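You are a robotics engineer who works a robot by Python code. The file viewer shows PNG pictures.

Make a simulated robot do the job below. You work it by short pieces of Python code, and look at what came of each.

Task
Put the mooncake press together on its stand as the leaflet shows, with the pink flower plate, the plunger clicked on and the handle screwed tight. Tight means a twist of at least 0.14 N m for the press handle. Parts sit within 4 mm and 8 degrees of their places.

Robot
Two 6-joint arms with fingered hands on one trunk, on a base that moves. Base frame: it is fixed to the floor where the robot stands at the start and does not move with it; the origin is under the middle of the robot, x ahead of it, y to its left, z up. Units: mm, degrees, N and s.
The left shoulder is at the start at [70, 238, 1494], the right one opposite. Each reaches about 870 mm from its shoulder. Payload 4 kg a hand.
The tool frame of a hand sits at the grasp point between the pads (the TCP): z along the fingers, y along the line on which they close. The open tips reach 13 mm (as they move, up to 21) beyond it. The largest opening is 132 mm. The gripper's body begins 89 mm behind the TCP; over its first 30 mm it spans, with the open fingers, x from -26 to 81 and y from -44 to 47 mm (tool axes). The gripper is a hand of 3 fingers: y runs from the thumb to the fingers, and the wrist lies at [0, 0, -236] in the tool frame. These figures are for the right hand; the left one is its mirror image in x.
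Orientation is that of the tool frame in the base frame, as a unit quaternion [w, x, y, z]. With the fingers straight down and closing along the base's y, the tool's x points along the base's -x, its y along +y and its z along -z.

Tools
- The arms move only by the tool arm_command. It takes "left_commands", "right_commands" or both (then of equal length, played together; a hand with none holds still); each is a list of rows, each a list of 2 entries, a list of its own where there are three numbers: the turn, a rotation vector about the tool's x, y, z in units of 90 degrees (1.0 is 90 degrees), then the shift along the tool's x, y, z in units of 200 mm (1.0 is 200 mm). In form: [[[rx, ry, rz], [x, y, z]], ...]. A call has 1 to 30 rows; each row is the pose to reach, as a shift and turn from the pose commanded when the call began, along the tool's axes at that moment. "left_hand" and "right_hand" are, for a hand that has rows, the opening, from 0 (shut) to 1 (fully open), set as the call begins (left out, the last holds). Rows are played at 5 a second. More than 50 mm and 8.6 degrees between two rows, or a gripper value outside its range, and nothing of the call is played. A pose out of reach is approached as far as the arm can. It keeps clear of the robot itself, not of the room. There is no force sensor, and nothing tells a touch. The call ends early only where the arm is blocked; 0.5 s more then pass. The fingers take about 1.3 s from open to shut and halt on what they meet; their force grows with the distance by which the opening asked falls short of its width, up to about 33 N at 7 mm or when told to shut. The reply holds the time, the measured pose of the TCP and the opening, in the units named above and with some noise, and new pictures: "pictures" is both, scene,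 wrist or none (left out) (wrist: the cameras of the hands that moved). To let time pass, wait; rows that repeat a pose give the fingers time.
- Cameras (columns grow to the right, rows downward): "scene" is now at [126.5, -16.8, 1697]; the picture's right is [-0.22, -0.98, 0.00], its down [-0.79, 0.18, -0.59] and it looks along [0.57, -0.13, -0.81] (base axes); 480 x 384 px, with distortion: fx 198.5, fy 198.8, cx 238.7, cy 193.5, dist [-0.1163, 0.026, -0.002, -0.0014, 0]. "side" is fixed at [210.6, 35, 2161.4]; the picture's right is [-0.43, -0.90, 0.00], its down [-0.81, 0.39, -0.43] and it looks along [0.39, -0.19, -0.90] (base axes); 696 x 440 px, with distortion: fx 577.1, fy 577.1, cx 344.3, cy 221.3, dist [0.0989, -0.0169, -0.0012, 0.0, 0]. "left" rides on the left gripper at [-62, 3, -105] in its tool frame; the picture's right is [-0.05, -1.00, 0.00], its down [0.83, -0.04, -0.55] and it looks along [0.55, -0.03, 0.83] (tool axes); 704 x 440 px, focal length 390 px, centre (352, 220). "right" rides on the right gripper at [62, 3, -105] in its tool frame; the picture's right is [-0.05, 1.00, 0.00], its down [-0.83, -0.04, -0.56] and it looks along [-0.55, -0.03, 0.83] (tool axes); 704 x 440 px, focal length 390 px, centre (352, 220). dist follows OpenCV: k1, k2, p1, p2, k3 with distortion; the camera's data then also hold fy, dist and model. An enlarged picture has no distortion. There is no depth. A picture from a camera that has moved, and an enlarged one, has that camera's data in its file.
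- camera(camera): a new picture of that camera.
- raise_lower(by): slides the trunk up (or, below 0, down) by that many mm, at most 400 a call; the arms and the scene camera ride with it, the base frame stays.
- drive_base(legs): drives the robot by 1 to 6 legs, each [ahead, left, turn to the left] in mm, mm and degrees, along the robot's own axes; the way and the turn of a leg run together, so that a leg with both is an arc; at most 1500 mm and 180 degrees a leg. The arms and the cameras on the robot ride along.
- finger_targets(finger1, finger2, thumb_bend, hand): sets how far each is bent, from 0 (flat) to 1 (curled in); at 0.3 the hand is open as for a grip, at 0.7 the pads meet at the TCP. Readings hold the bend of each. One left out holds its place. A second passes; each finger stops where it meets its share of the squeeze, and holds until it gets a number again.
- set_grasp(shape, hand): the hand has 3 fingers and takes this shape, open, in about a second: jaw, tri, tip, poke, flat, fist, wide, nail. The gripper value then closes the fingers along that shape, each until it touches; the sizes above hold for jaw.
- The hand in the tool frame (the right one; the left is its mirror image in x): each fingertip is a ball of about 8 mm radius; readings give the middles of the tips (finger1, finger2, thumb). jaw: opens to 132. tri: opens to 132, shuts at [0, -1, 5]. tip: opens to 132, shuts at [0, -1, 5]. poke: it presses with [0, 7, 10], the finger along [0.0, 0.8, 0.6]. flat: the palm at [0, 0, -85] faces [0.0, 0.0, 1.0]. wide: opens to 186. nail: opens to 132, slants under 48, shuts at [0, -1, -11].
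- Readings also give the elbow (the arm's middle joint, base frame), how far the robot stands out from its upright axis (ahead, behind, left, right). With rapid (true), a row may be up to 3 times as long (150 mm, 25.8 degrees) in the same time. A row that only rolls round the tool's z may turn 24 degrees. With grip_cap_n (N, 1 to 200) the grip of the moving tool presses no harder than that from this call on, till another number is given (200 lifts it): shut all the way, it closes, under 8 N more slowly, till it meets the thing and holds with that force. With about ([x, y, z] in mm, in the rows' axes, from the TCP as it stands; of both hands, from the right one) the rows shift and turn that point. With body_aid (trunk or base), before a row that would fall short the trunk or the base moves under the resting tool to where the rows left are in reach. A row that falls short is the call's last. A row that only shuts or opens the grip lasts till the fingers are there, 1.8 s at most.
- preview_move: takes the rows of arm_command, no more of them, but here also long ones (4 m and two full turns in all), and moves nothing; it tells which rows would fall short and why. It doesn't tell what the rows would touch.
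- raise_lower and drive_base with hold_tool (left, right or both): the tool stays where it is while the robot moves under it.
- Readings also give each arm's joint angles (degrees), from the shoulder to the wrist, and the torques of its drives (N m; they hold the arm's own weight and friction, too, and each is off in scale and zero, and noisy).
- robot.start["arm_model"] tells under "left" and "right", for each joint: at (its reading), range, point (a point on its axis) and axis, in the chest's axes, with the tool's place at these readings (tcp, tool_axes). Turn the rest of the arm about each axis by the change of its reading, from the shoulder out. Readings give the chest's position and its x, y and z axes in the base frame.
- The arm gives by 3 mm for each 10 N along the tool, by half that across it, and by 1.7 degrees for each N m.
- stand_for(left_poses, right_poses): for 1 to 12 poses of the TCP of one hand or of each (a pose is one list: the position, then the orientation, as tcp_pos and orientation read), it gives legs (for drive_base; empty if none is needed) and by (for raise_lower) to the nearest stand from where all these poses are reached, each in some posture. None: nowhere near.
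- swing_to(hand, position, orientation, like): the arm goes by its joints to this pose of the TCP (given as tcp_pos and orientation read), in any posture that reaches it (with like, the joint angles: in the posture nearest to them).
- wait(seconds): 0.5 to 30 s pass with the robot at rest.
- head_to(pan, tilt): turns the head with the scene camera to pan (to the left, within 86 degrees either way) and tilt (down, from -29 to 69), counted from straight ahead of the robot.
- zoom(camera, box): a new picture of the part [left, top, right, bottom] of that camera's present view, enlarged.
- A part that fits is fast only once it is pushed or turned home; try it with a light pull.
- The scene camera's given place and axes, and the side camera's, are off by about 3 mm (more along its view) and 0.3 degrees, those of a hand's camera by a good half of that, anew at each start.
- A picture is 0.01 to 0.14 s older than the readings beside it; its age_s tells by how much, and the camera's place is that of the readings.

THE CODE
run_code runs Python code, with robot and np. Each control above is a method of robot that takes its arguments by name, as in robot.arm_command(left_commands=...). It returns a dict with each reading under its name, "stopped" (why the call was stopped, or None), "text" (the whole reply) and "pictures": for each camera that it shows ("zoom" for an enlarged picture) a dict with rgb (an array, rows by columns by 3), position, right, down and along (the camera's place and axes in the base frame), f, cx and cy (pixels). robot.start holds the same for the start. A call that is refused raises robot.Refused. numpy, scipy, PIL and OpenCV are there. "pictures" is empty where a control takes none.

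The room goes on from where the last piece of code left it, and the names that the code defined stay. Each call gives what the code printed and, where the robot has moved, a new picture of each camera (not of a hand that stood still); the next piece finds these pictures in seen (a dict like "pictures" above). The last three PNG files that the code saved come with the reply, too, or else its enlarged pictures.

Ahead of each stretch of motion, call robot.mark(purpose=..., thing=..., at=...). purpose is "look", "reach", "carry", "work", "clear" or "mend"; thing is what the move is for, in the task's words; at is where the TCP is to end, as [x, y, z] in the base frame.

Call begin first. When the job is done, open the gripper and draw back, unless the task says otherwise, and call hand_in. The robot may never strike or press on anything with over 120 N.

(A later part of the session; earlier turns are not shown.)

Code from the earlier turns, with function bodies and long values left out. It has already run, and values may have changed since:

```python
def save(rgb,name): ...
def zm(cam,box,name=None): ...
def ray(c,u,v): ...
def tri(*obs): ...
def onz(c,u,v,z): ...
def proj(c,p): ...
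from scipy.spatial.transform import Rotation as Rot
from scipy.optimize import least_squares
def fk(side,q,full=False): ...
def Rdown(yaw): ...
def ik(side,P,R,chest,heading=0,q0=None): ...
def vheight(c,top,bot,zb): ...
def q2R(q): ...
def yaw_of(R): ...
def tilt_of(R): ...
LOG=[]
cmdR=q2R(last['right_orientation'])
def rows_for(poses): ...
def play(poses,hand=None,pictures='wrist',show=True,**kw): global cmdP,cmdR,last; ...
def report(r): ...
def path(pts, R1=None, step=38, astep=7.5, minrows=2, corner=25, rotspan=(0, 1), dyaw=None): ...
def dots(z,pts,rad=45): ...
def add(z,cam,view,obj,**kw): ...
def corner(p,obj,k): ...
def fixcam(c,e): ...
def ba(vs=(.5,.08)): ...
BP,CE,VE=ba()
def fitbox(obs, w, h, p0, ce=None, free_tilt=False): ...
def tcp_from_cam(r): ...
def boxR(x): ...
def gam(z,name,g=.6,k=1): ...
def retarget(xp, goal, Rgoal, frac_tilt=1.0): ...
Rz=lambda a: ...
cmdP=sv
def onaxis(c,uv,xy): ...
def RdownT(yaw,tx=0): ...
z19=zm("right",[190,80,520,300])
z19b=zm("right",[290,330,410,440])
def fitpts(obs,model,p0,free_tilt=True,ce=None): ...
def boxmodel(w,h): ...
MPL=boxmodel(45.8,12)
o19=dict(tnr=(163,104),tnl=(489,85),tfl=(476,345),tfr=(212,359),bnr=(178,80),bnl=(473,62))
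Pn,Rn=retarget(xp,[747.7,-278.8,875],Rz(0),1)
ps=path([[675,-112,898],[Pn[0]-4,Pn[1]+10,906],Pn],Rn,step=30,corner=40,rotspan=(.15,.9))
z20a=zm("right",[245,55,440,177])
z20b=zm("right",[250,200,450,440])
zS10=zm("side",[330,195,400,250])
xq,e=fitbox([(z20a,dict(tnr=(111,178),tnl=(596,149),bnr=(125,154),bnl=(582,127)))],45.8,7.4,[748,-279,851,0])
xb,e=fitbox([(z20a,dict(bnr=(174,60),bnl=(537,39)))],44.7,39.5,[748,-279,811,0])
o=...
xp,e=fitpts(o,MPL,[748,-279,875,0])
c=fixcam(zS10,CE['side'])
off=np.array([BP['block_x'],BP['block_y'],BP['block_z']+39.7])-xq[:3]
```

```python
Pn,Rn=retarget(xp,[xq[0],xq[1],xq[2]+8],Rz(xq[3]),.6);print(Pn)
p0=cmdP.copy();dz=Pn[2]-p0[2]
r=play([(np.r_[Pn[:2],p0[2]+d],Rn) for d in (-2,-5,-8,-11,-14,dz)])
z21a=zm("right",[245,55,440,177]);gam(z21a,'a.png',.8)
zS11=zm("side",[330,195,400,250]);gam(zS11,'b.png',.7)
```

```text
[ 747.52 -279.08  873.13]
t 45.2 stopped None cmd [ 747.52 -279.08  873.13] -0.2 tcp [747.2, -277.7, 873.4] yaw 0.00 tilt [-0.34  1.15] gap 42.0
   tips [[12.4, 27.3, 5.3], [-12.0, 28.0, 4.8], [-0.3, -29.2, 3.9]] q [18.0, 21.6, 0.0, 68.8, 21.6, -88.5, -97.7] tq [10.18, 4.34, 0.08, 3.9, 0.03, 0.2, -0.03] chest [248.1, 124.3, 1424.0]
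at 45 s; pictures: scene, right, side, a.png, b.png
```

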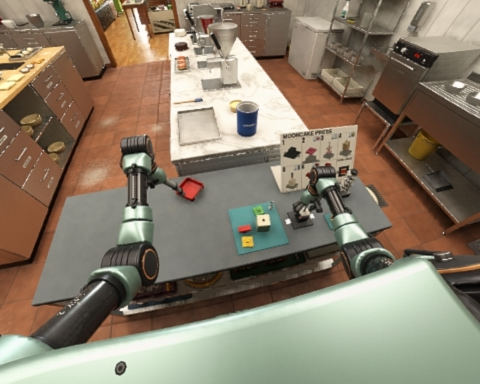

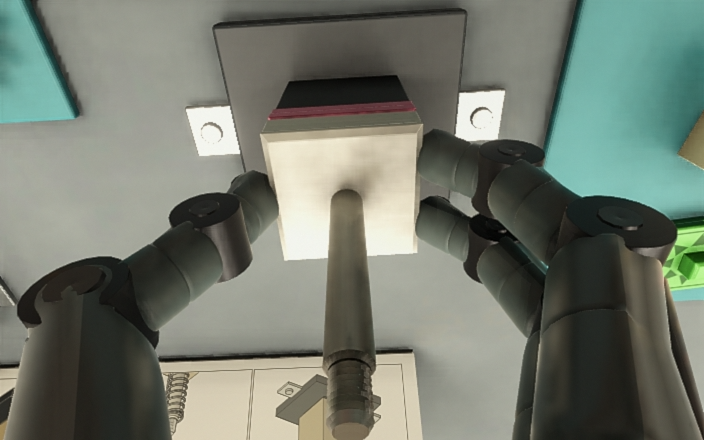

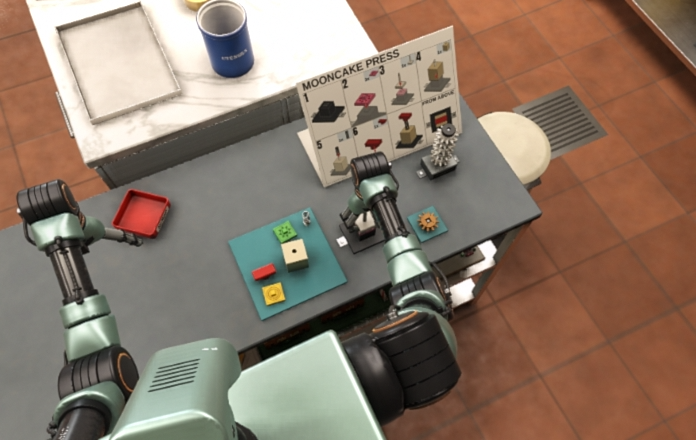

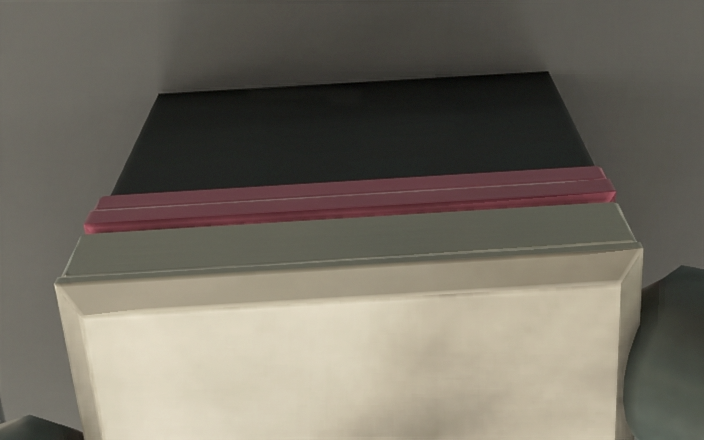

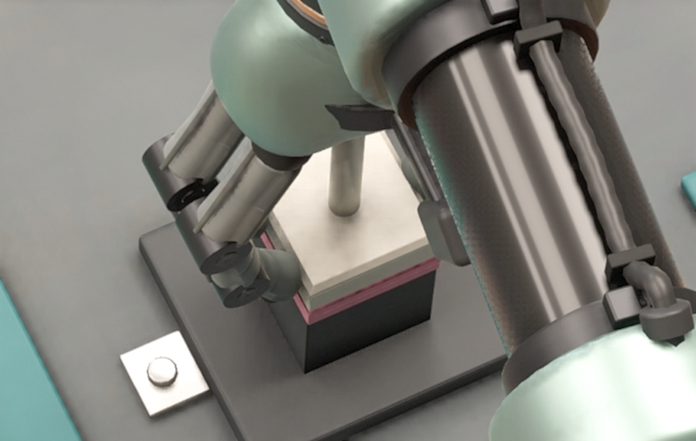

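```python
def gapfit(z,pl,pk):
    xq,e=fitbox([(z,pk)],45.8,7.4,[748,-279,851,0]);xp,e2=fitbox([(z,pl)],45.8,11.7,[748,-279,860,0]);print('plate',xq,e,'plunger',xp,e2,'diff',xp-xq)
gapfit(z21a,dict(tnr=(54,280),tnl=(644,246),bnr=(81,235),bnl=(616,201)),dict(tnr=(83,227),tnl=(616,192),bnr=(99,197),bnl=(600,166)))
robot.mark(purpose="work",thing="plunger",at=[747.5,-279,871])
p0=cmdP.copy()
r=play([(p0+[0,0,d],cmdR) for d in (-1.5,-3,-4.5,-5.5)])
z22a=zm("right",[245,55,440,177]);gam(z22a,'a.png',.8)
zS12=zm("side",[330,195,400,250]);gam(zS12,'b.png',.7)
```

```text
plate [ 747.5  -279.82  850.82    0.31] 1.41 plunger [ 747.47 -279.89  860.41    0.14] 1.81 diff [-0.03 -0.06  9.59 -0.17]
t 46.1 stopped None cmd [ 747.52 -279.08  867.63] -0.2 tcp [747.4, -279.3, 872.5] yaw 0.00 tilt [-0.11  1.15] gap 42.0
   tips [[12.4, 27.3, 5.3], [-12.0, 28.0, 4.8], [-0.3, -29.2, 3.9]] q [18.1, 21.6, 0.0, 68.3, 21.6, -88.0, -97.9] tq [7.58, 3.88, 0.04, 3.1, 0.12, 0.21, 0.0] chest [247.6, 124.7, 1423.8]
at 46 s; pictures: scene, side, a.png, b.png
```

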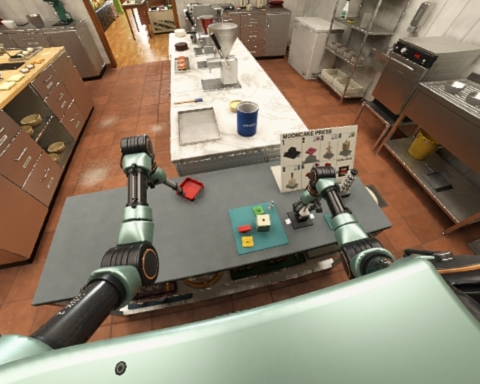

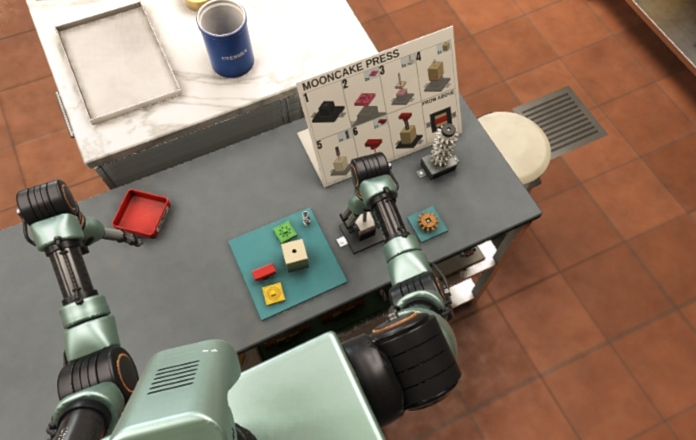

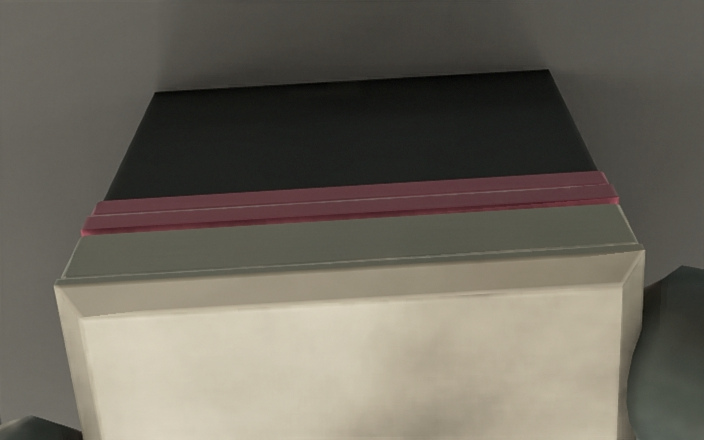

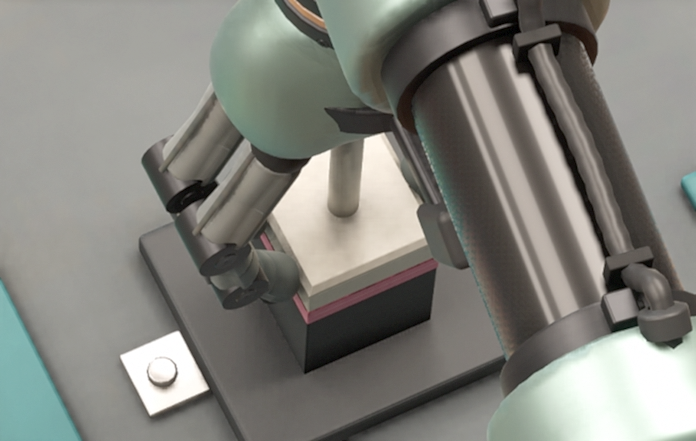

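```python
gapfit(z22a,dict(tnr=(53,283),tnl=(646,248),bnr=(80,237),bnl=(618,204)),dict(tnr=(80,232),tnl=(620,198),bnr=(97,202),bnl=(603,170)))
def wrench(tq,q,tq0=None):
    P,R,pts=fk('right',q,True);J=[]
    for i in (0,1,3,4,5,6):
        q2=np.array(q,float);q2[i]+=0.01;P2,R2=fk('right',q2)
        J.append(np.r_[(P2-P)/1000,Rot.from_matrix(R2@R.T).as_rotvec()]/np.radians(.01))
    J=np.array(J);d=(np.array(tq)-tq0)[[0,1,3,4,5,6]]
    return -np.linalg.lstsq(J[:,:3],d,rcond=None)[0]
free=np.array([11.2,5.0,0,5.1,0,0,0])
for L in LOG[-3:]: print(wrench(L['tq'],L['q'],free))
z=zm("right",[250,95,330,145]);gam(z,'a.png',.7)
z=zm("right",[360,85,440,135]);gam(z,'b.png',.7)
z=zm("scene",[290,203,320,227]);gam(z,'c.png',.7)
```

```text
plate [ 747.95 -278.25  849.95    0.36] 1.58 plunger [ 747.92 -278.31  858.56    0.21] 1.98 diff [-0.03 -0.06  8.61 -0.14]
[ 0.7  -0.21 -1.48]
[-1.32  0.17  4.42]
[-0.01  0.05  7.83]
at 46 s; pictures: a.png, b.png, c.png
```

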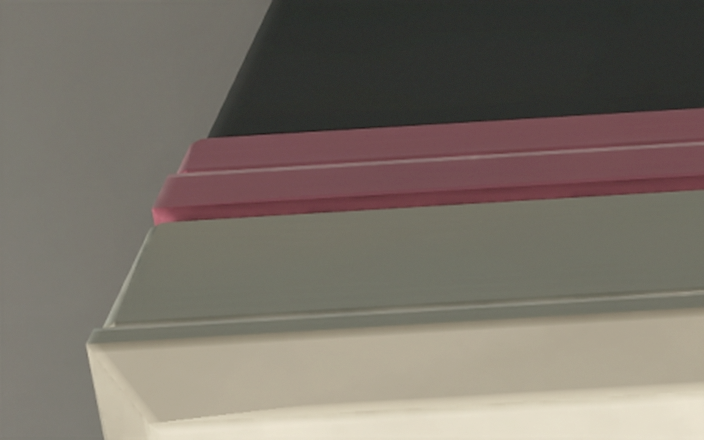

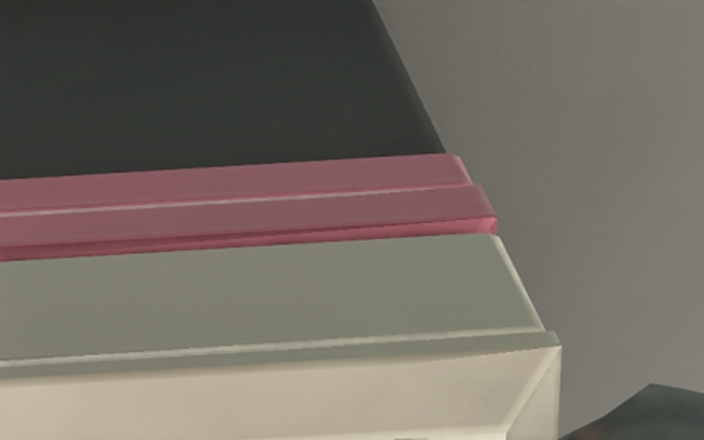

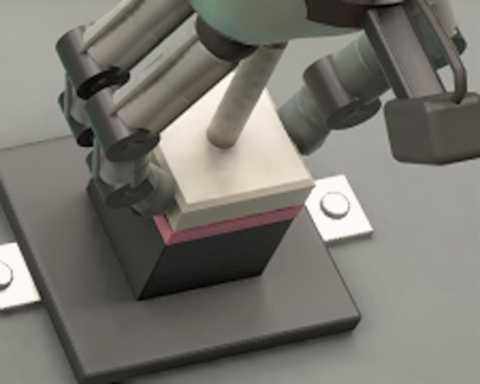

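```python
p0=cmdP.copy()
r=play([(p0+[0,0,d],cmdR) for d in (-2,-4,-6,-7)])
print(wrench(LOG[-1]['tq'],LOG[-1]['q'],free))
z23a=zm("right",[245,55,440,177]);gam(z23a,'a.png',.8)
z=zm("right",[250,95,330,145]);gam(z,'b.png',.7)
z=zm("right",[360,85,440,135]);gam(z,'c.png',.7)
```

```text
t 47.1 stopped None cmd [ 747.52 -279.08  860.63] -0.2 tcp [746.0, -278.9, 870.4] yaw -0.12 tilt [0.12 1.03] gap 42.7
   tips [[12.4, 27.3, 5.3], [-12.0, 28.0, 4.8], [-0.3, -28.0, 3.0]] q [18.5, 21.3, 0.0, 67.2, 21.2, -87.3, -98.1] tq [4.3, 0.42, -0.08, -0.56, 0.36, 1.07, -0.03] chest [245.4, 125.7, 1423.7]
[-5.4  -0.9  23.34]
at 47 s; pictures: scene, side, a.png, b.png, c.png
```

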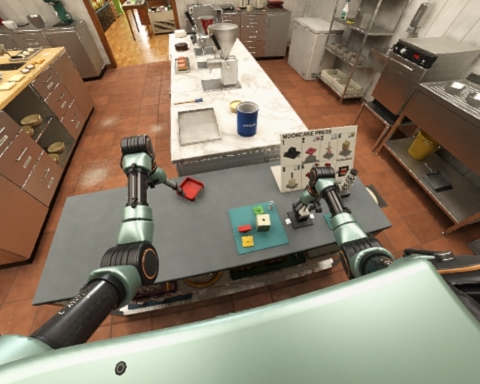

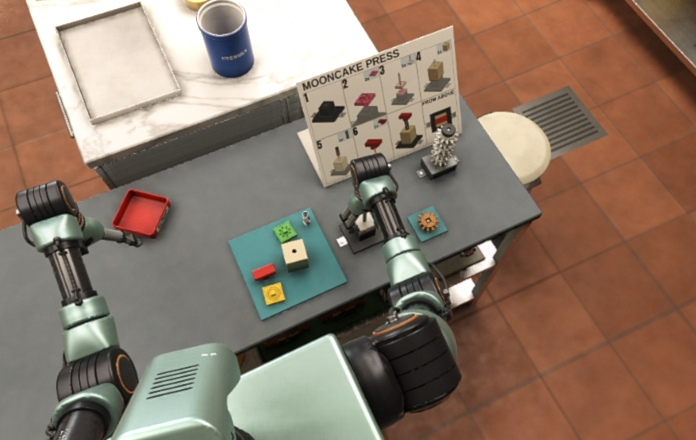

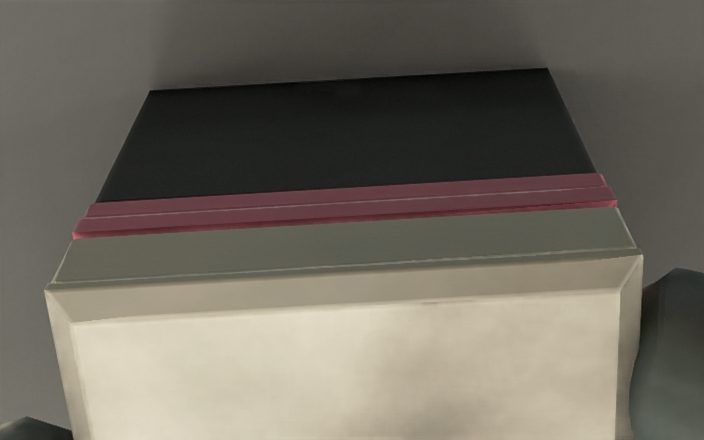

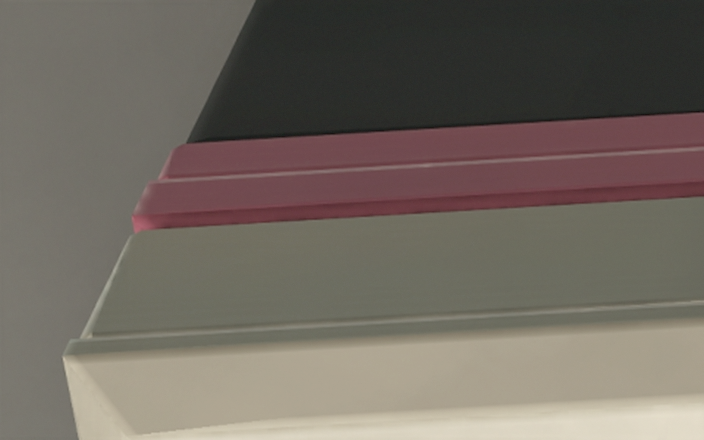

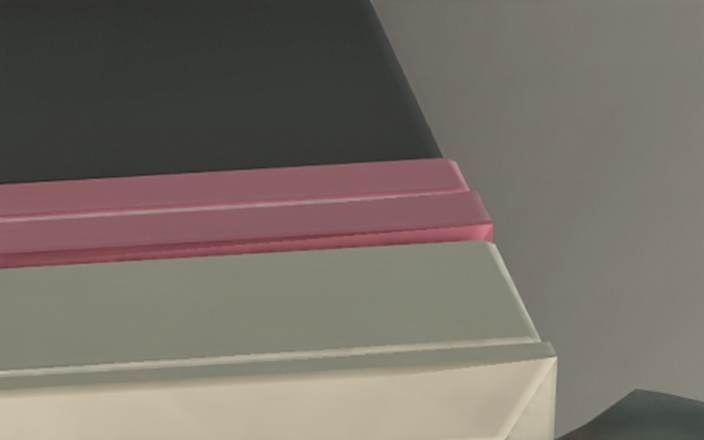

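```python
p0=cmdP.copy()
r=play([(np.r_[p0[:2],z],cmdR) for z in (866,871,874,876)])
print(wrench(LOG[-1]['tq'],LOG[-1]['q'],free))
z24a=zm("right",[245,55,440,177]);gam(z24a,'a.png',.8)
z=zm("right",[250,95,330,145]);gam(z,'b.png',.7)
zS13=zm("side",[330,195,400,250]);gam(zS13,'c.png',.7)
```

```text
t 48.3 stopped None cmd [ 747.52 -279.08  876.  ] -0.2 tcp [746.4, -277.3, 876.1] yaw 0.00 tilt [-0.34  1.15] gap 42.3
   tips [[12.4, 27.3, 5.3], [-12.0, 28.0, 4.8], [-0.3, -28.0, 3.0]] q [17.8, 21.8, 0.0, 69.4, 21.9, -88.9, -97.5] tq [11.9, 5.67, 0.28, 4.96, 0.09, -0.07, -0.02] chest [249.8, 123.1, 1422.8]
[-0.19  0.76 -0.84]
at 48 s; pictures: scene, right, side, a.png, b.png, c.png
```

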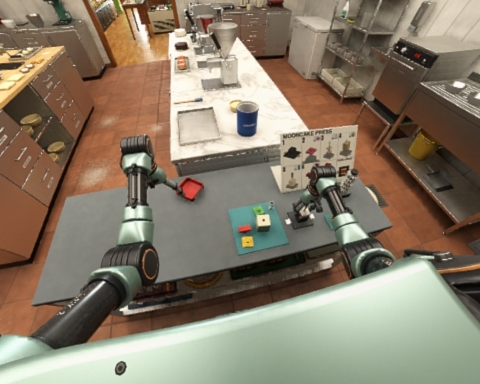

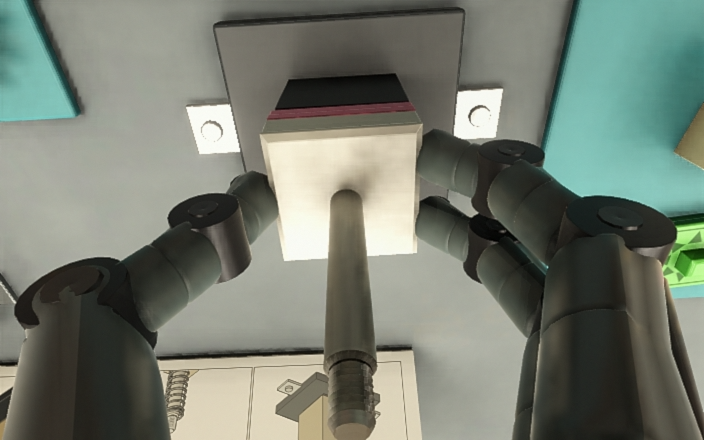

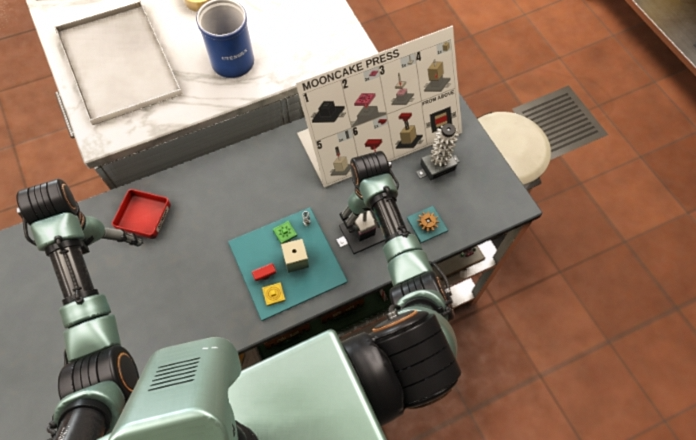

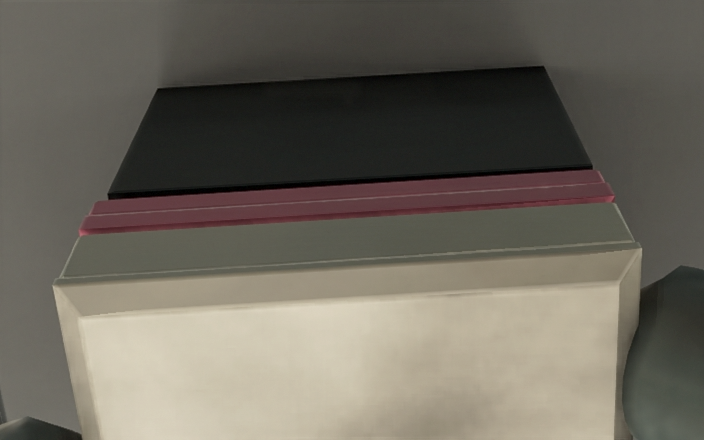

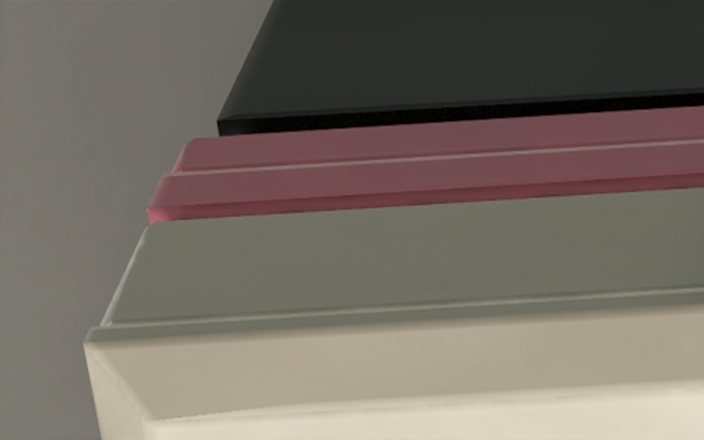

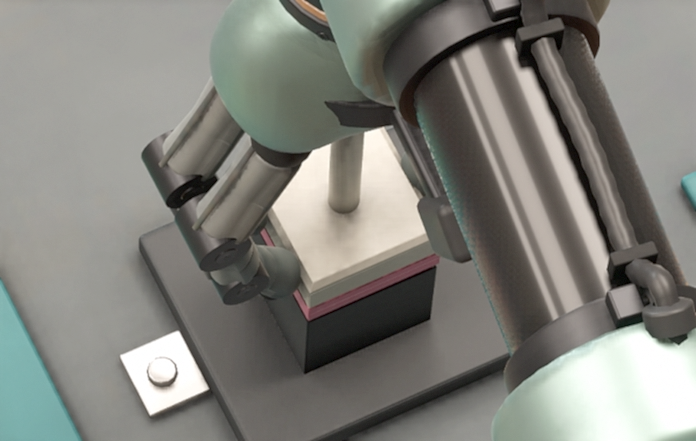

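```python
xb,e=fitbox([(z24a,dict(tnr=(107,192),tnl=(592,163),bnr=(158,88),bnl=(544,66)))],44.7,39.5,[748,-279,811,0]);print('block',xb,e)
xq,e=fitbox([(z24a,dict(tnr=(79,231),tnl=(615,197),bnr=(95,202),bnl=(599,169)))],45.8,7.4,[748,-279,851,0]);print('plate',xq,e)
p0=cmdP.copy()
r=play([(np.r_[p0[:2],z],cmdR) for z in (874,872.5,871.6)])
print(wrench(LOG[-1]['tq'],LOG[-1]['q'],free))
z25a=zm("right",[245,55,440,177]);gam(z25a,'a.png',.8)
```

```text
block [ 747.23 -278.96  810.7    -0.03] 0.76
plate [ 747.54 -279.    853.46    0.33] 1.32
t 49.0 stopped None cmd [ 747.52 -279.08  871.6 ] -0.2 tcp [747.3, -278.9, 872.9] yaw 0.00 tilt [-0.34  1.15] gap 42.2
   tips [[12.4, 27.3, 5.3], [-12.0, 28.0, 4.8], [-0.3, -28.0, 3.0]] q [17.9, 21.6, 0.0, 68.7, 21.7, -88.3, -97.7] tq [10.66, 4.31, 0.21, 4.46, 0.02, 0.11, -0.02] chest [249.5, 123.2, 1422.9]
[-0.88 -0.3   2.62]
at 49 s; pictures: scene, right, side, a.png
```

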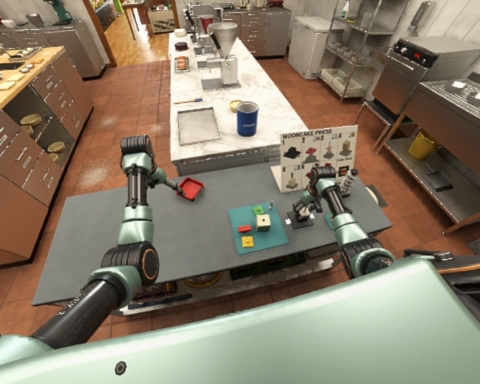

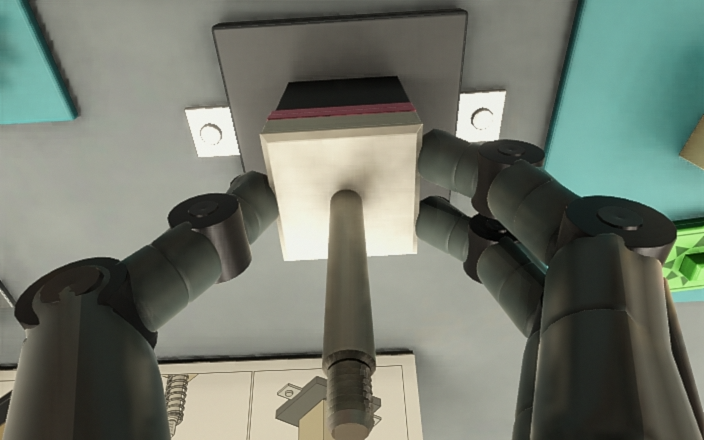

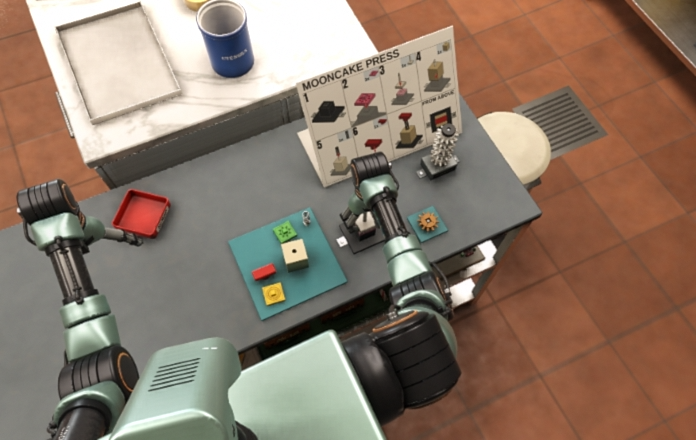

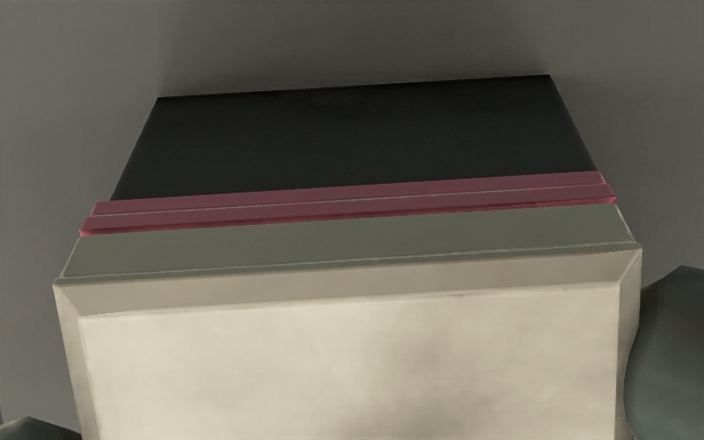

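```python
robot.mark(purpose="clear",thing="plunger",at=[747.5,-279,970])
r=play([(cmdP,cmdR)],hand=0.54)
robot.mark(purpose="reach",thing="sleeve",at=[749.5,-90.1,862])
ps=path([[747.5,-279,985],[748.5,-170,968],[749.3,-90.3,935],[749.3,-90.3,900]],RdownT(-9.3,1.0),step=38,corner=22,rotspan=(.3,1))
print(np.array([p for p,_ in ps]));print(robot.preview_move(right_commands=rows_for(ps))['text'])
z=zm("right",[245,55,440,177]);gam(z,'a.png',.8)
```

```text
t 50.4 stopped None cmd [ 747.52 -279.08  871.6 ] -0.2 tcp [746.9, -279.8, 871.2] yaw 0.01 tilt [-0.46  1.26] gap 69.8
   tips [[12.1, 42.9, 4.7], [-12.5, 43.6, 5.3], [0.1, -43.4, 4.0]] q [17.9, 21.6, 0.0, 68.5, 21.6, -88.2, -97.7] tq [11.36, 5.24, -0.21, 4.89, 0.05, 0.02, -0.03] chest [249.8, 123.1, 1422.9]
[[ 747.52 -279.07  881.56]
 [ 747.52 -279.06  898.52]
 [ 747.51 -279.04  921.85]
 [ 747.51 -279.02  950.58]
 [ 747.58 -270.76  980.41]
 [ 747.9  -235.9   978.28]
 [ 748.22 -200.09  972.69]
 [ 748.55 -165.53  965.31]
 [ 748.85 -134.93  953.48]
 [ 749.12 -108.42  942.41]
 [ 749.28  -91.96  926.71]
 [ 749.3   -90.3   909.96]
 [ 749.3   -90.3   900.  ]]
every row is in reach
right fingertips at the last pose, as now bent (base frame): [[744.0, -46.0, 895.0], [767.0, -50.0, 895.0], [741.0, -134.0, 895.0]]
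at 50 s; pictures: scene, right, side, a.png
```

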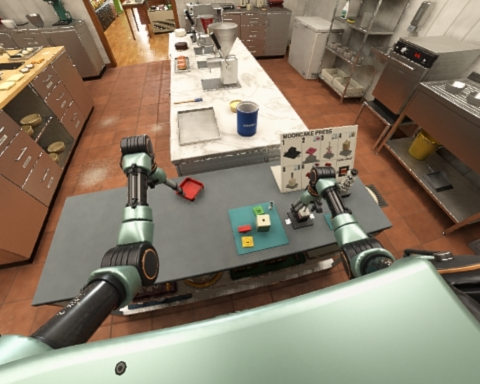

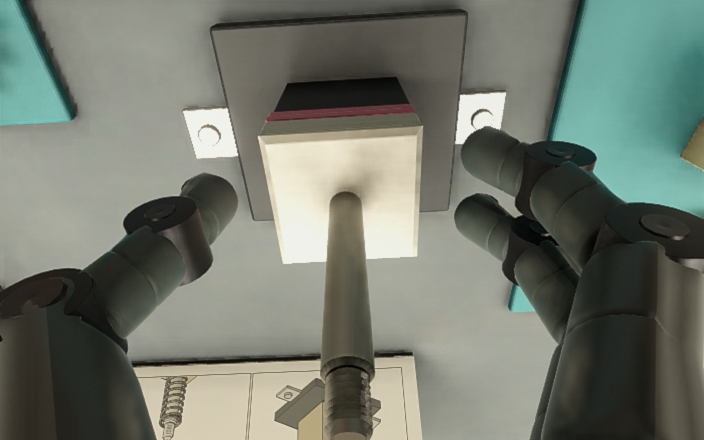

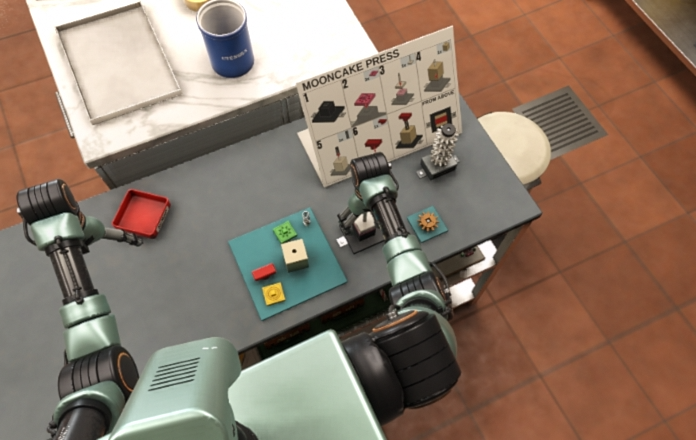

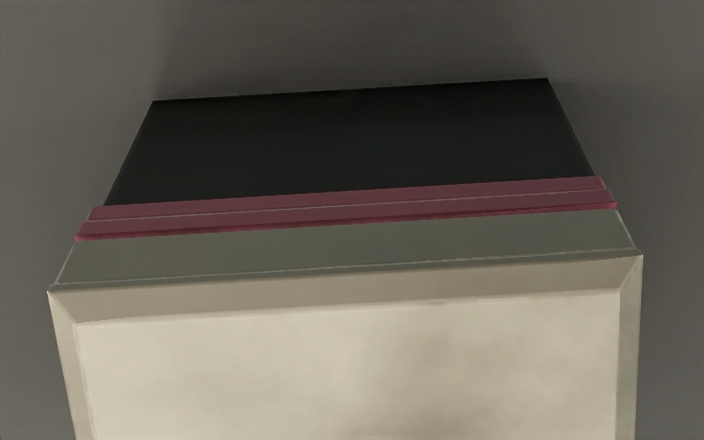

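```python
z26=z
ps=path([[747.5,-279,985],[748.5,-170,968],[749.4,-90.3,935],[749.4,-90.3,862]],RdownT(-9.3,1.0),step=38,corner=22,rotspan=(.3,.85))
r=play(ps)
z27=zm("right",[200,60,520,380]);gam(z27,'a.png',1.2)
zS14=zm("side",[330,190,400,250]);gam(zS14,'b.png',.8)
```

```text
t 53.6 stopped None cmd [749.4 -90.3 862. ] -9.3 tcp [748.5, -90.4, 860.8] yaw -9.06 tilt [0.07 0.91] gap 69.9
   tips [[12.1, 42.9, 4.7], [-12.5, 43.6, 5.3], [0.1, -43.4, 4.0]] q [15.6, -2.4, 0.0, 75.3, -1.3, -90.6, -80.3] tq [10.85, -0.55, 0.2, 5.71, 0.1, 0.01, -0.04] chest [249.8, 124.8, 1423.8]
at 54 s; pictures: scene, right, side, a.png, b.png
```

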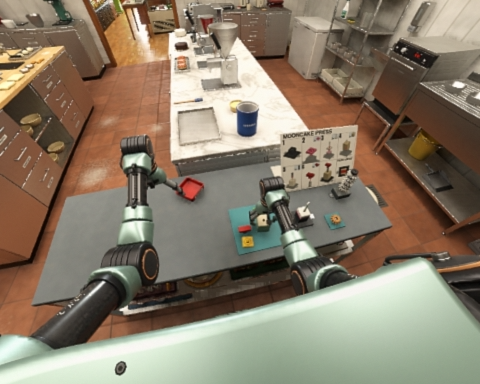

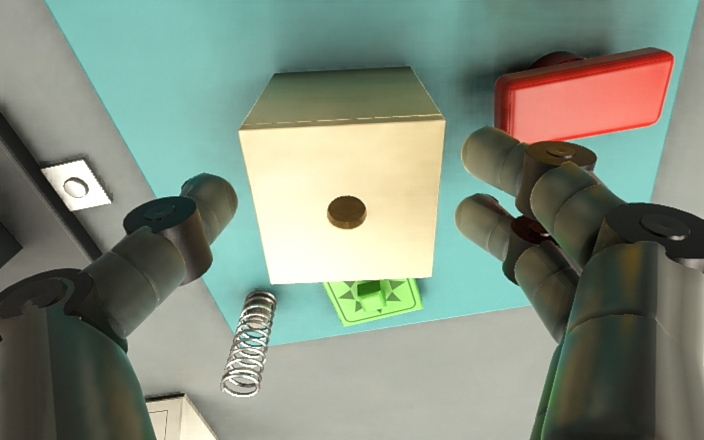

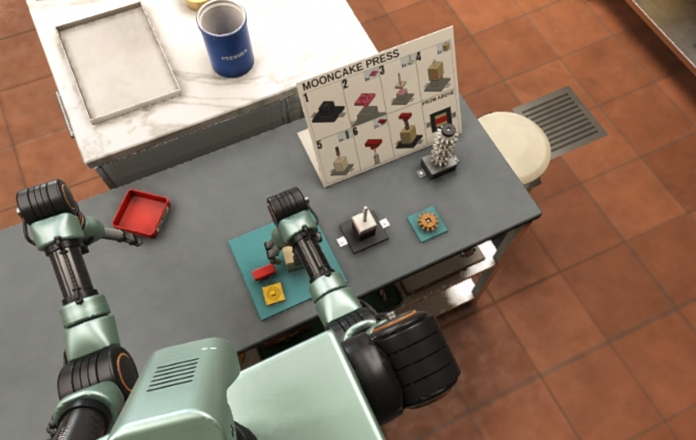

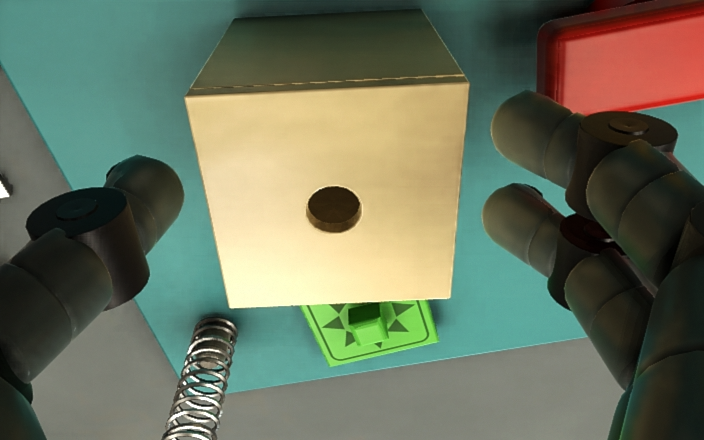

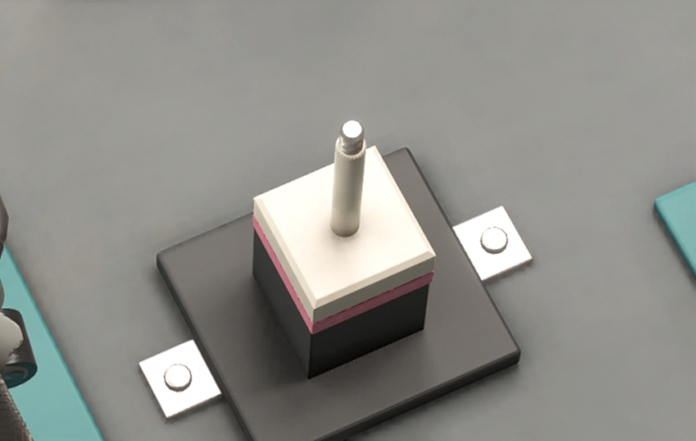

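```python
o27=dict(tnr=(185,97),tnl=(469,82),tfl=(451,298),tfr=(229,308),bnr=(234,18),bnl=(421,9))
print(fitbox([(z27,o27)],53.1,60.8,[749,-90,807,-9]))
z27h=zm("right",[480,35,690,160]);gam(z27h,'b.png',.8)
z27p=zm("right",[170,280,330,405]);gam(z27p,'c.png',1)
r=play([(cmdP,cmdR)],hand=0,grip_cap_n=12)
z28=zm("right",[200,50,520,300]);gam(z28,'a.png',1.2)
```

```text
(array([749.5 , -90.54, 806.67,  -9.5 ]), np.float64(0.67))
t 55.2 stopped None cmd [749.4 -90.3 862. ] -9.3 tcp [748.5, -90.4, 860.9] yaw -9.06 tilt [0.19 0.9 ] gap 49.1
   tips [[11.7, 33.4, 5.5], [-12.7, 33.0, 5.6], [0.7, -31.7, 4.3]] q [15.5, -2.4, 0.0, 75.4, -1.3, -90.6, -80.3] tq [10.86, -1.58, 0.0, 5.85, 0.04, -0.06, 0.04] chest [249.9, 124.8, 1423.8]
at 55 s; pictures: scene, right, side, b.png, c.png, a.png
```

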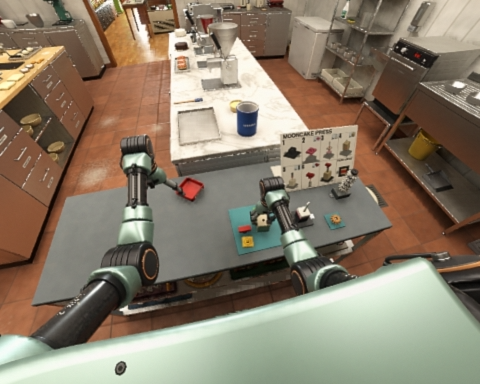

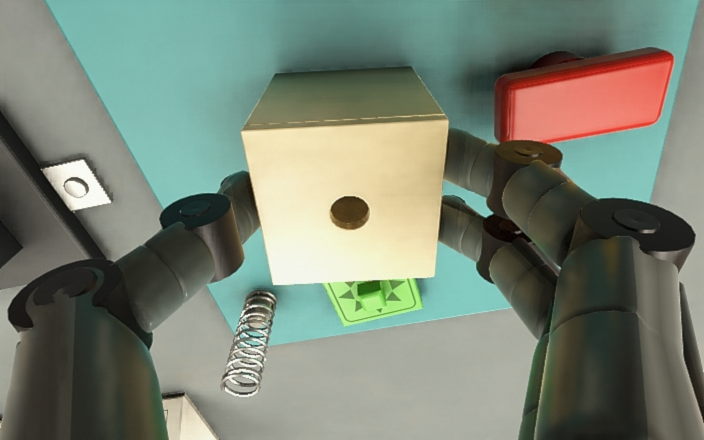

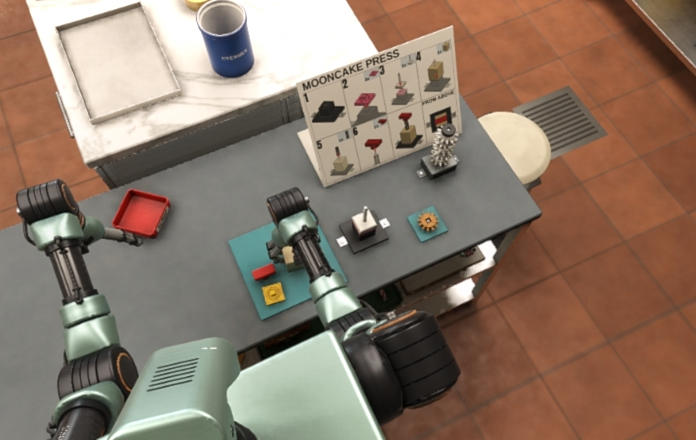

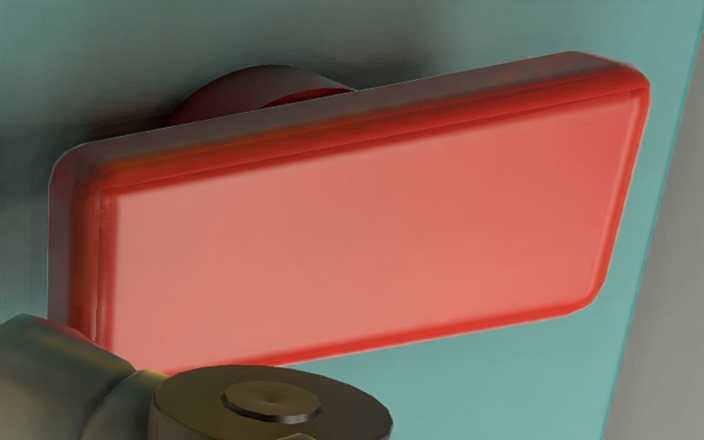

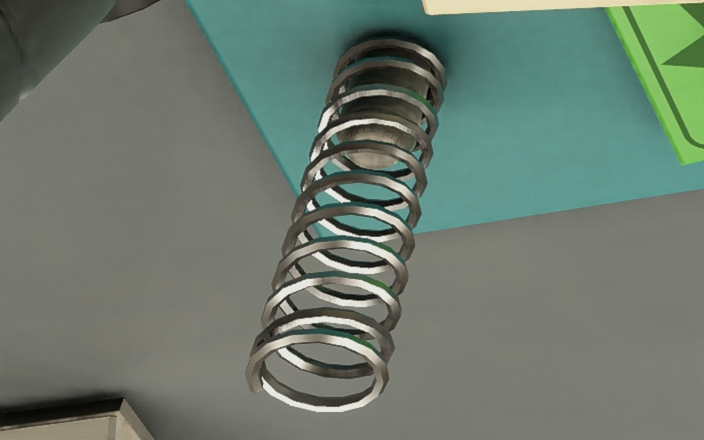

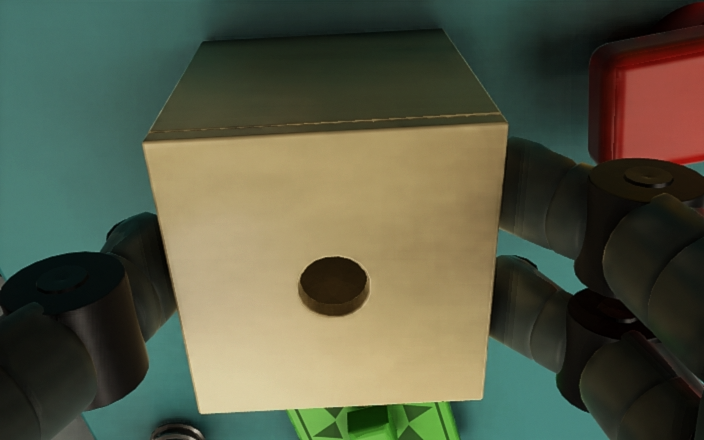

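```python
MS=boxmodel(53.1,60.8);MS['hole']=np.array([0,0,60.8])
o28=dict(tnr=(142,142),tnl=(509,123),tfl=(483,400),tfr=(199,414),bnr=(204,41),bnl=(443,28),hole=(334,287))
xp,e=fitpts([(z28,o28)],MS,[749,-90,807,-9]);print(xp,e)
robot.mark(purpose="carry",thing="sleeve",at=[747.5,-279.8,870])
Pn,Rn=retarget(xp,[747.5,-279.0,895],Rz(0),.5);print(Pn,yaw_of(Rn),tilt_of(Rn))
ps=path([[749.4,-91,935],[749,-200,1013],[Pn[0],Pn[1],1019],Pn],Rn,step=32,corner=26,rotspan=(.15,.8))
print(np.array([p for p,_ in ps]));pv=robot.preview_move(right_commands=rows_for(ps))['text'];print(pv)
```

```text
[749.45 -90.1  807.43  -9.54  -0.33   0.02] 0.8
[ 747.53 -279.51  949.57] 0.23698928559906657 [-0.02  1.17]
[[ 749.4   -90.37  869.77]
 [ 749.4   -90.5   882.36]
 [ 749.4   -90.66  899.48]
 [ 749.4   -92.06  920.58]
 [ 749.36 -103.25  942.23]
 [ 749.28 -124.73  959.14]
 [ 749.19 -148.53  976.17]
 [ 749.1  -173.12  993.76]
 [ 748.92 -199.15 1008.93]
 [ 748.49 -227.65 1015.09]
 [ 747.98 -254.97 1017.08]
 [ 747.59 -276.31 1007.75]
 [ 747.53 -279.51  987.05]
 [ 747.53 -279.51  969.93]
 [ 747.53 -279.51  957.35]
 [ 747.53 -279.51  949.57]]
every row is in reach
right fingertips at the last pose, as now bent (base frame): [[735.0, -246.0, 945.0], [759.0, -246.0, 945.0], [747.0, -311.0, 945.0]]
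at 55 s; pictures: scene, side
```

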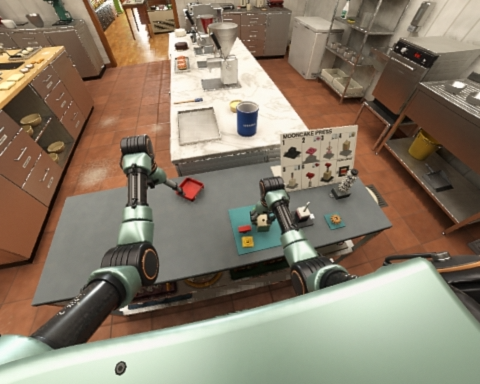

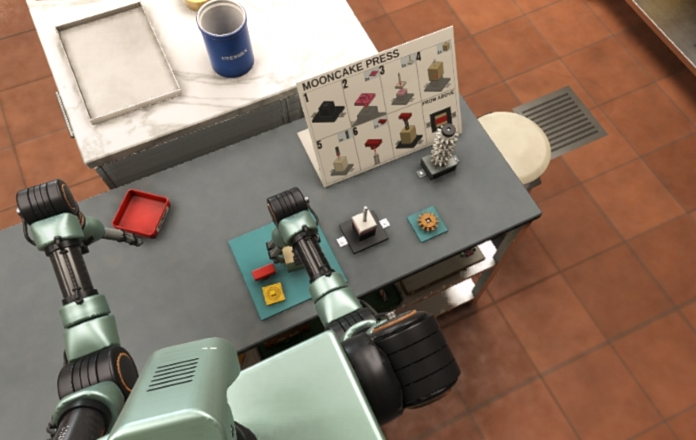

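```python
r=play(ps)
z29=zm("right",[200,50,520,300]);gam(z29,'a.png',1.2)
z29a=zm("right",[260,20,430,126]);gam(z29a,'b.png',.7)
zS15=zm("side",[325,185,405,250]);gam(zS15,'c.png',.8)
```

```text
t 58.7 stopped None cmd [ 747.53 -279.51  949.57] 0.24 tcp [747.0, -278.7, 948.9] yaw 0.46 tilt [-0.23  0.92] gap 49.1
   tips [[11.7, 33.4, 5.5], [-12.7, 33.0, 5.6], [0.7, -31.7, 4.3]] q [17.5, 25.5, 0.0, 82.1, 25.5, -100.4, -93.7] tq [10.52, 5.24, 0.13, 5.52, -0.03, 0.01, 0.03] chest [249.4, 124.2, 1423.9]
at 59 s; pictures: scene, right, side, a.png, b.png, c.png
```

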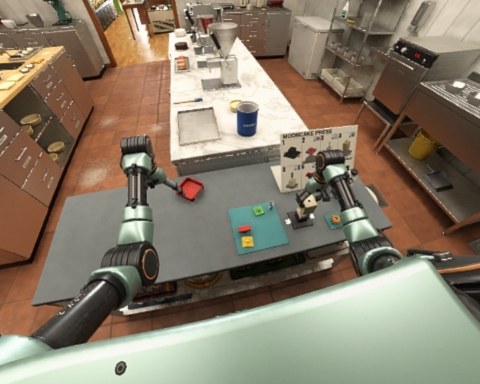

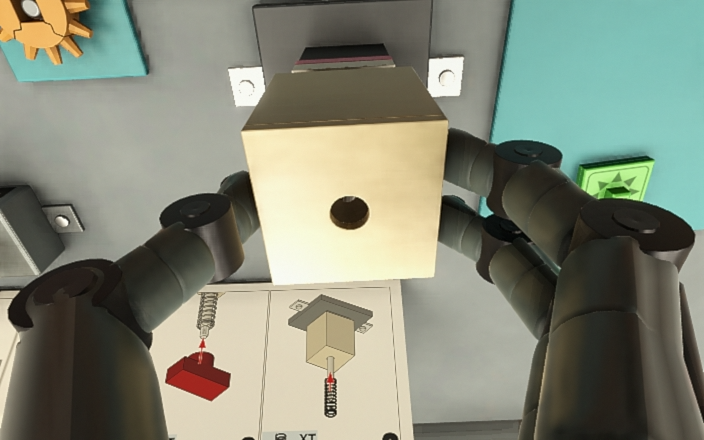

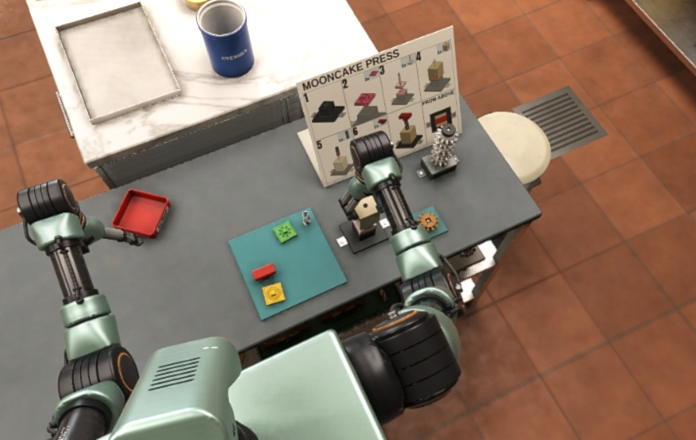

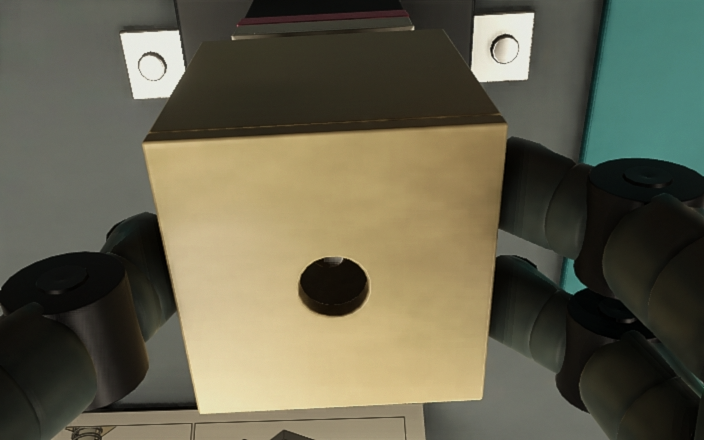

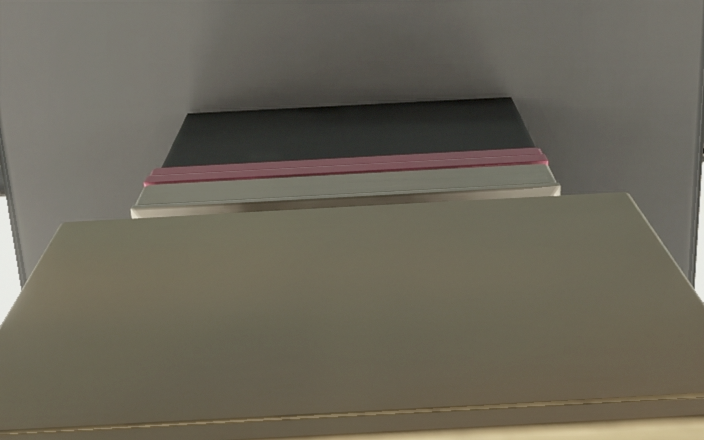

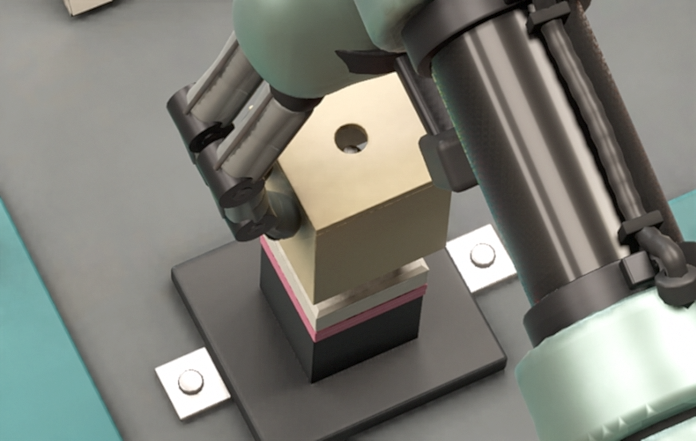

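```python
MST={**{'k'+k:v for k,v in boxmodel(44.7,39.7).items()},**{'p'+k:v+[0,0,39.7] for k,v in boxmodel(45.8,7.4).items()},**{'g'+k:v+[0,0,47.9] for k,v in boxmodel(45.8,11.8).items()}}
xs,e=fitpts([(z29a,dict(kbnr=(188,113),kbnl=(512,97),ptnr=(143,184),ptnl=(549,161),gtnr=(131,209),gtnl=(561,185)))],MST,[748,-279,811,0],False);print('stack',xs,e)
xp,e=fitpts([(z29,dict(tnr=(142,142),tnl=(508,123),tfl=(483,400),tfr=(199,414),hole=(334,287))),(z29a,dict(bnr=(63,222),bnl=(628,192)))],MS,[748,-279,895,0]);print('sleeve',xp,e,'hole',xp[:3]+boxR(xp)@MS['hole'])
c=fixcam(zS15,CE['side']);off=np.array([BP['block_x'],BP['block_y'],BP['block_z']])-xs[:3]
print([proj(c,xs[:3]+off+MST[k]) for k in('kbnl','gtnl','gtnr')],[proj(c,xp[:3]+off+boxR(xp)@MS[k]) for k in('bnl','tnl','hole')])
z=zm("right",[315,185,385,235]);gam(z,'a.png',.6);z29h=z
c=fixcam(z,CE['right']);print('tip pred',proj(c,xs[:3]+[0,0,47.9+84.3]),proj(c,xs[:3]+[3.1,0,47.9+84.3]))
z=zm("side",[355,197,380,217]);gam(z,'b.png',.6)
```

```text
stack [ 747.5  -277.72  812.24    0.13] 0.99
sleeve [ 747.14 -277.54  895.02   -0.04   -0.53    0.22] 1.17 hole [ 747.38 -276.98  955.82]
[array([311.43, 383.86]), array([315.05, 319.66]), array([427.74, 270.85])] [array([312.01, 306.29]), array([314.91, 232.03]), array([350.11, 140.17])]
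tip pred [325.8   80.84] [330.33 154.64]
at 59 s; pictures: a.png, b.png
```

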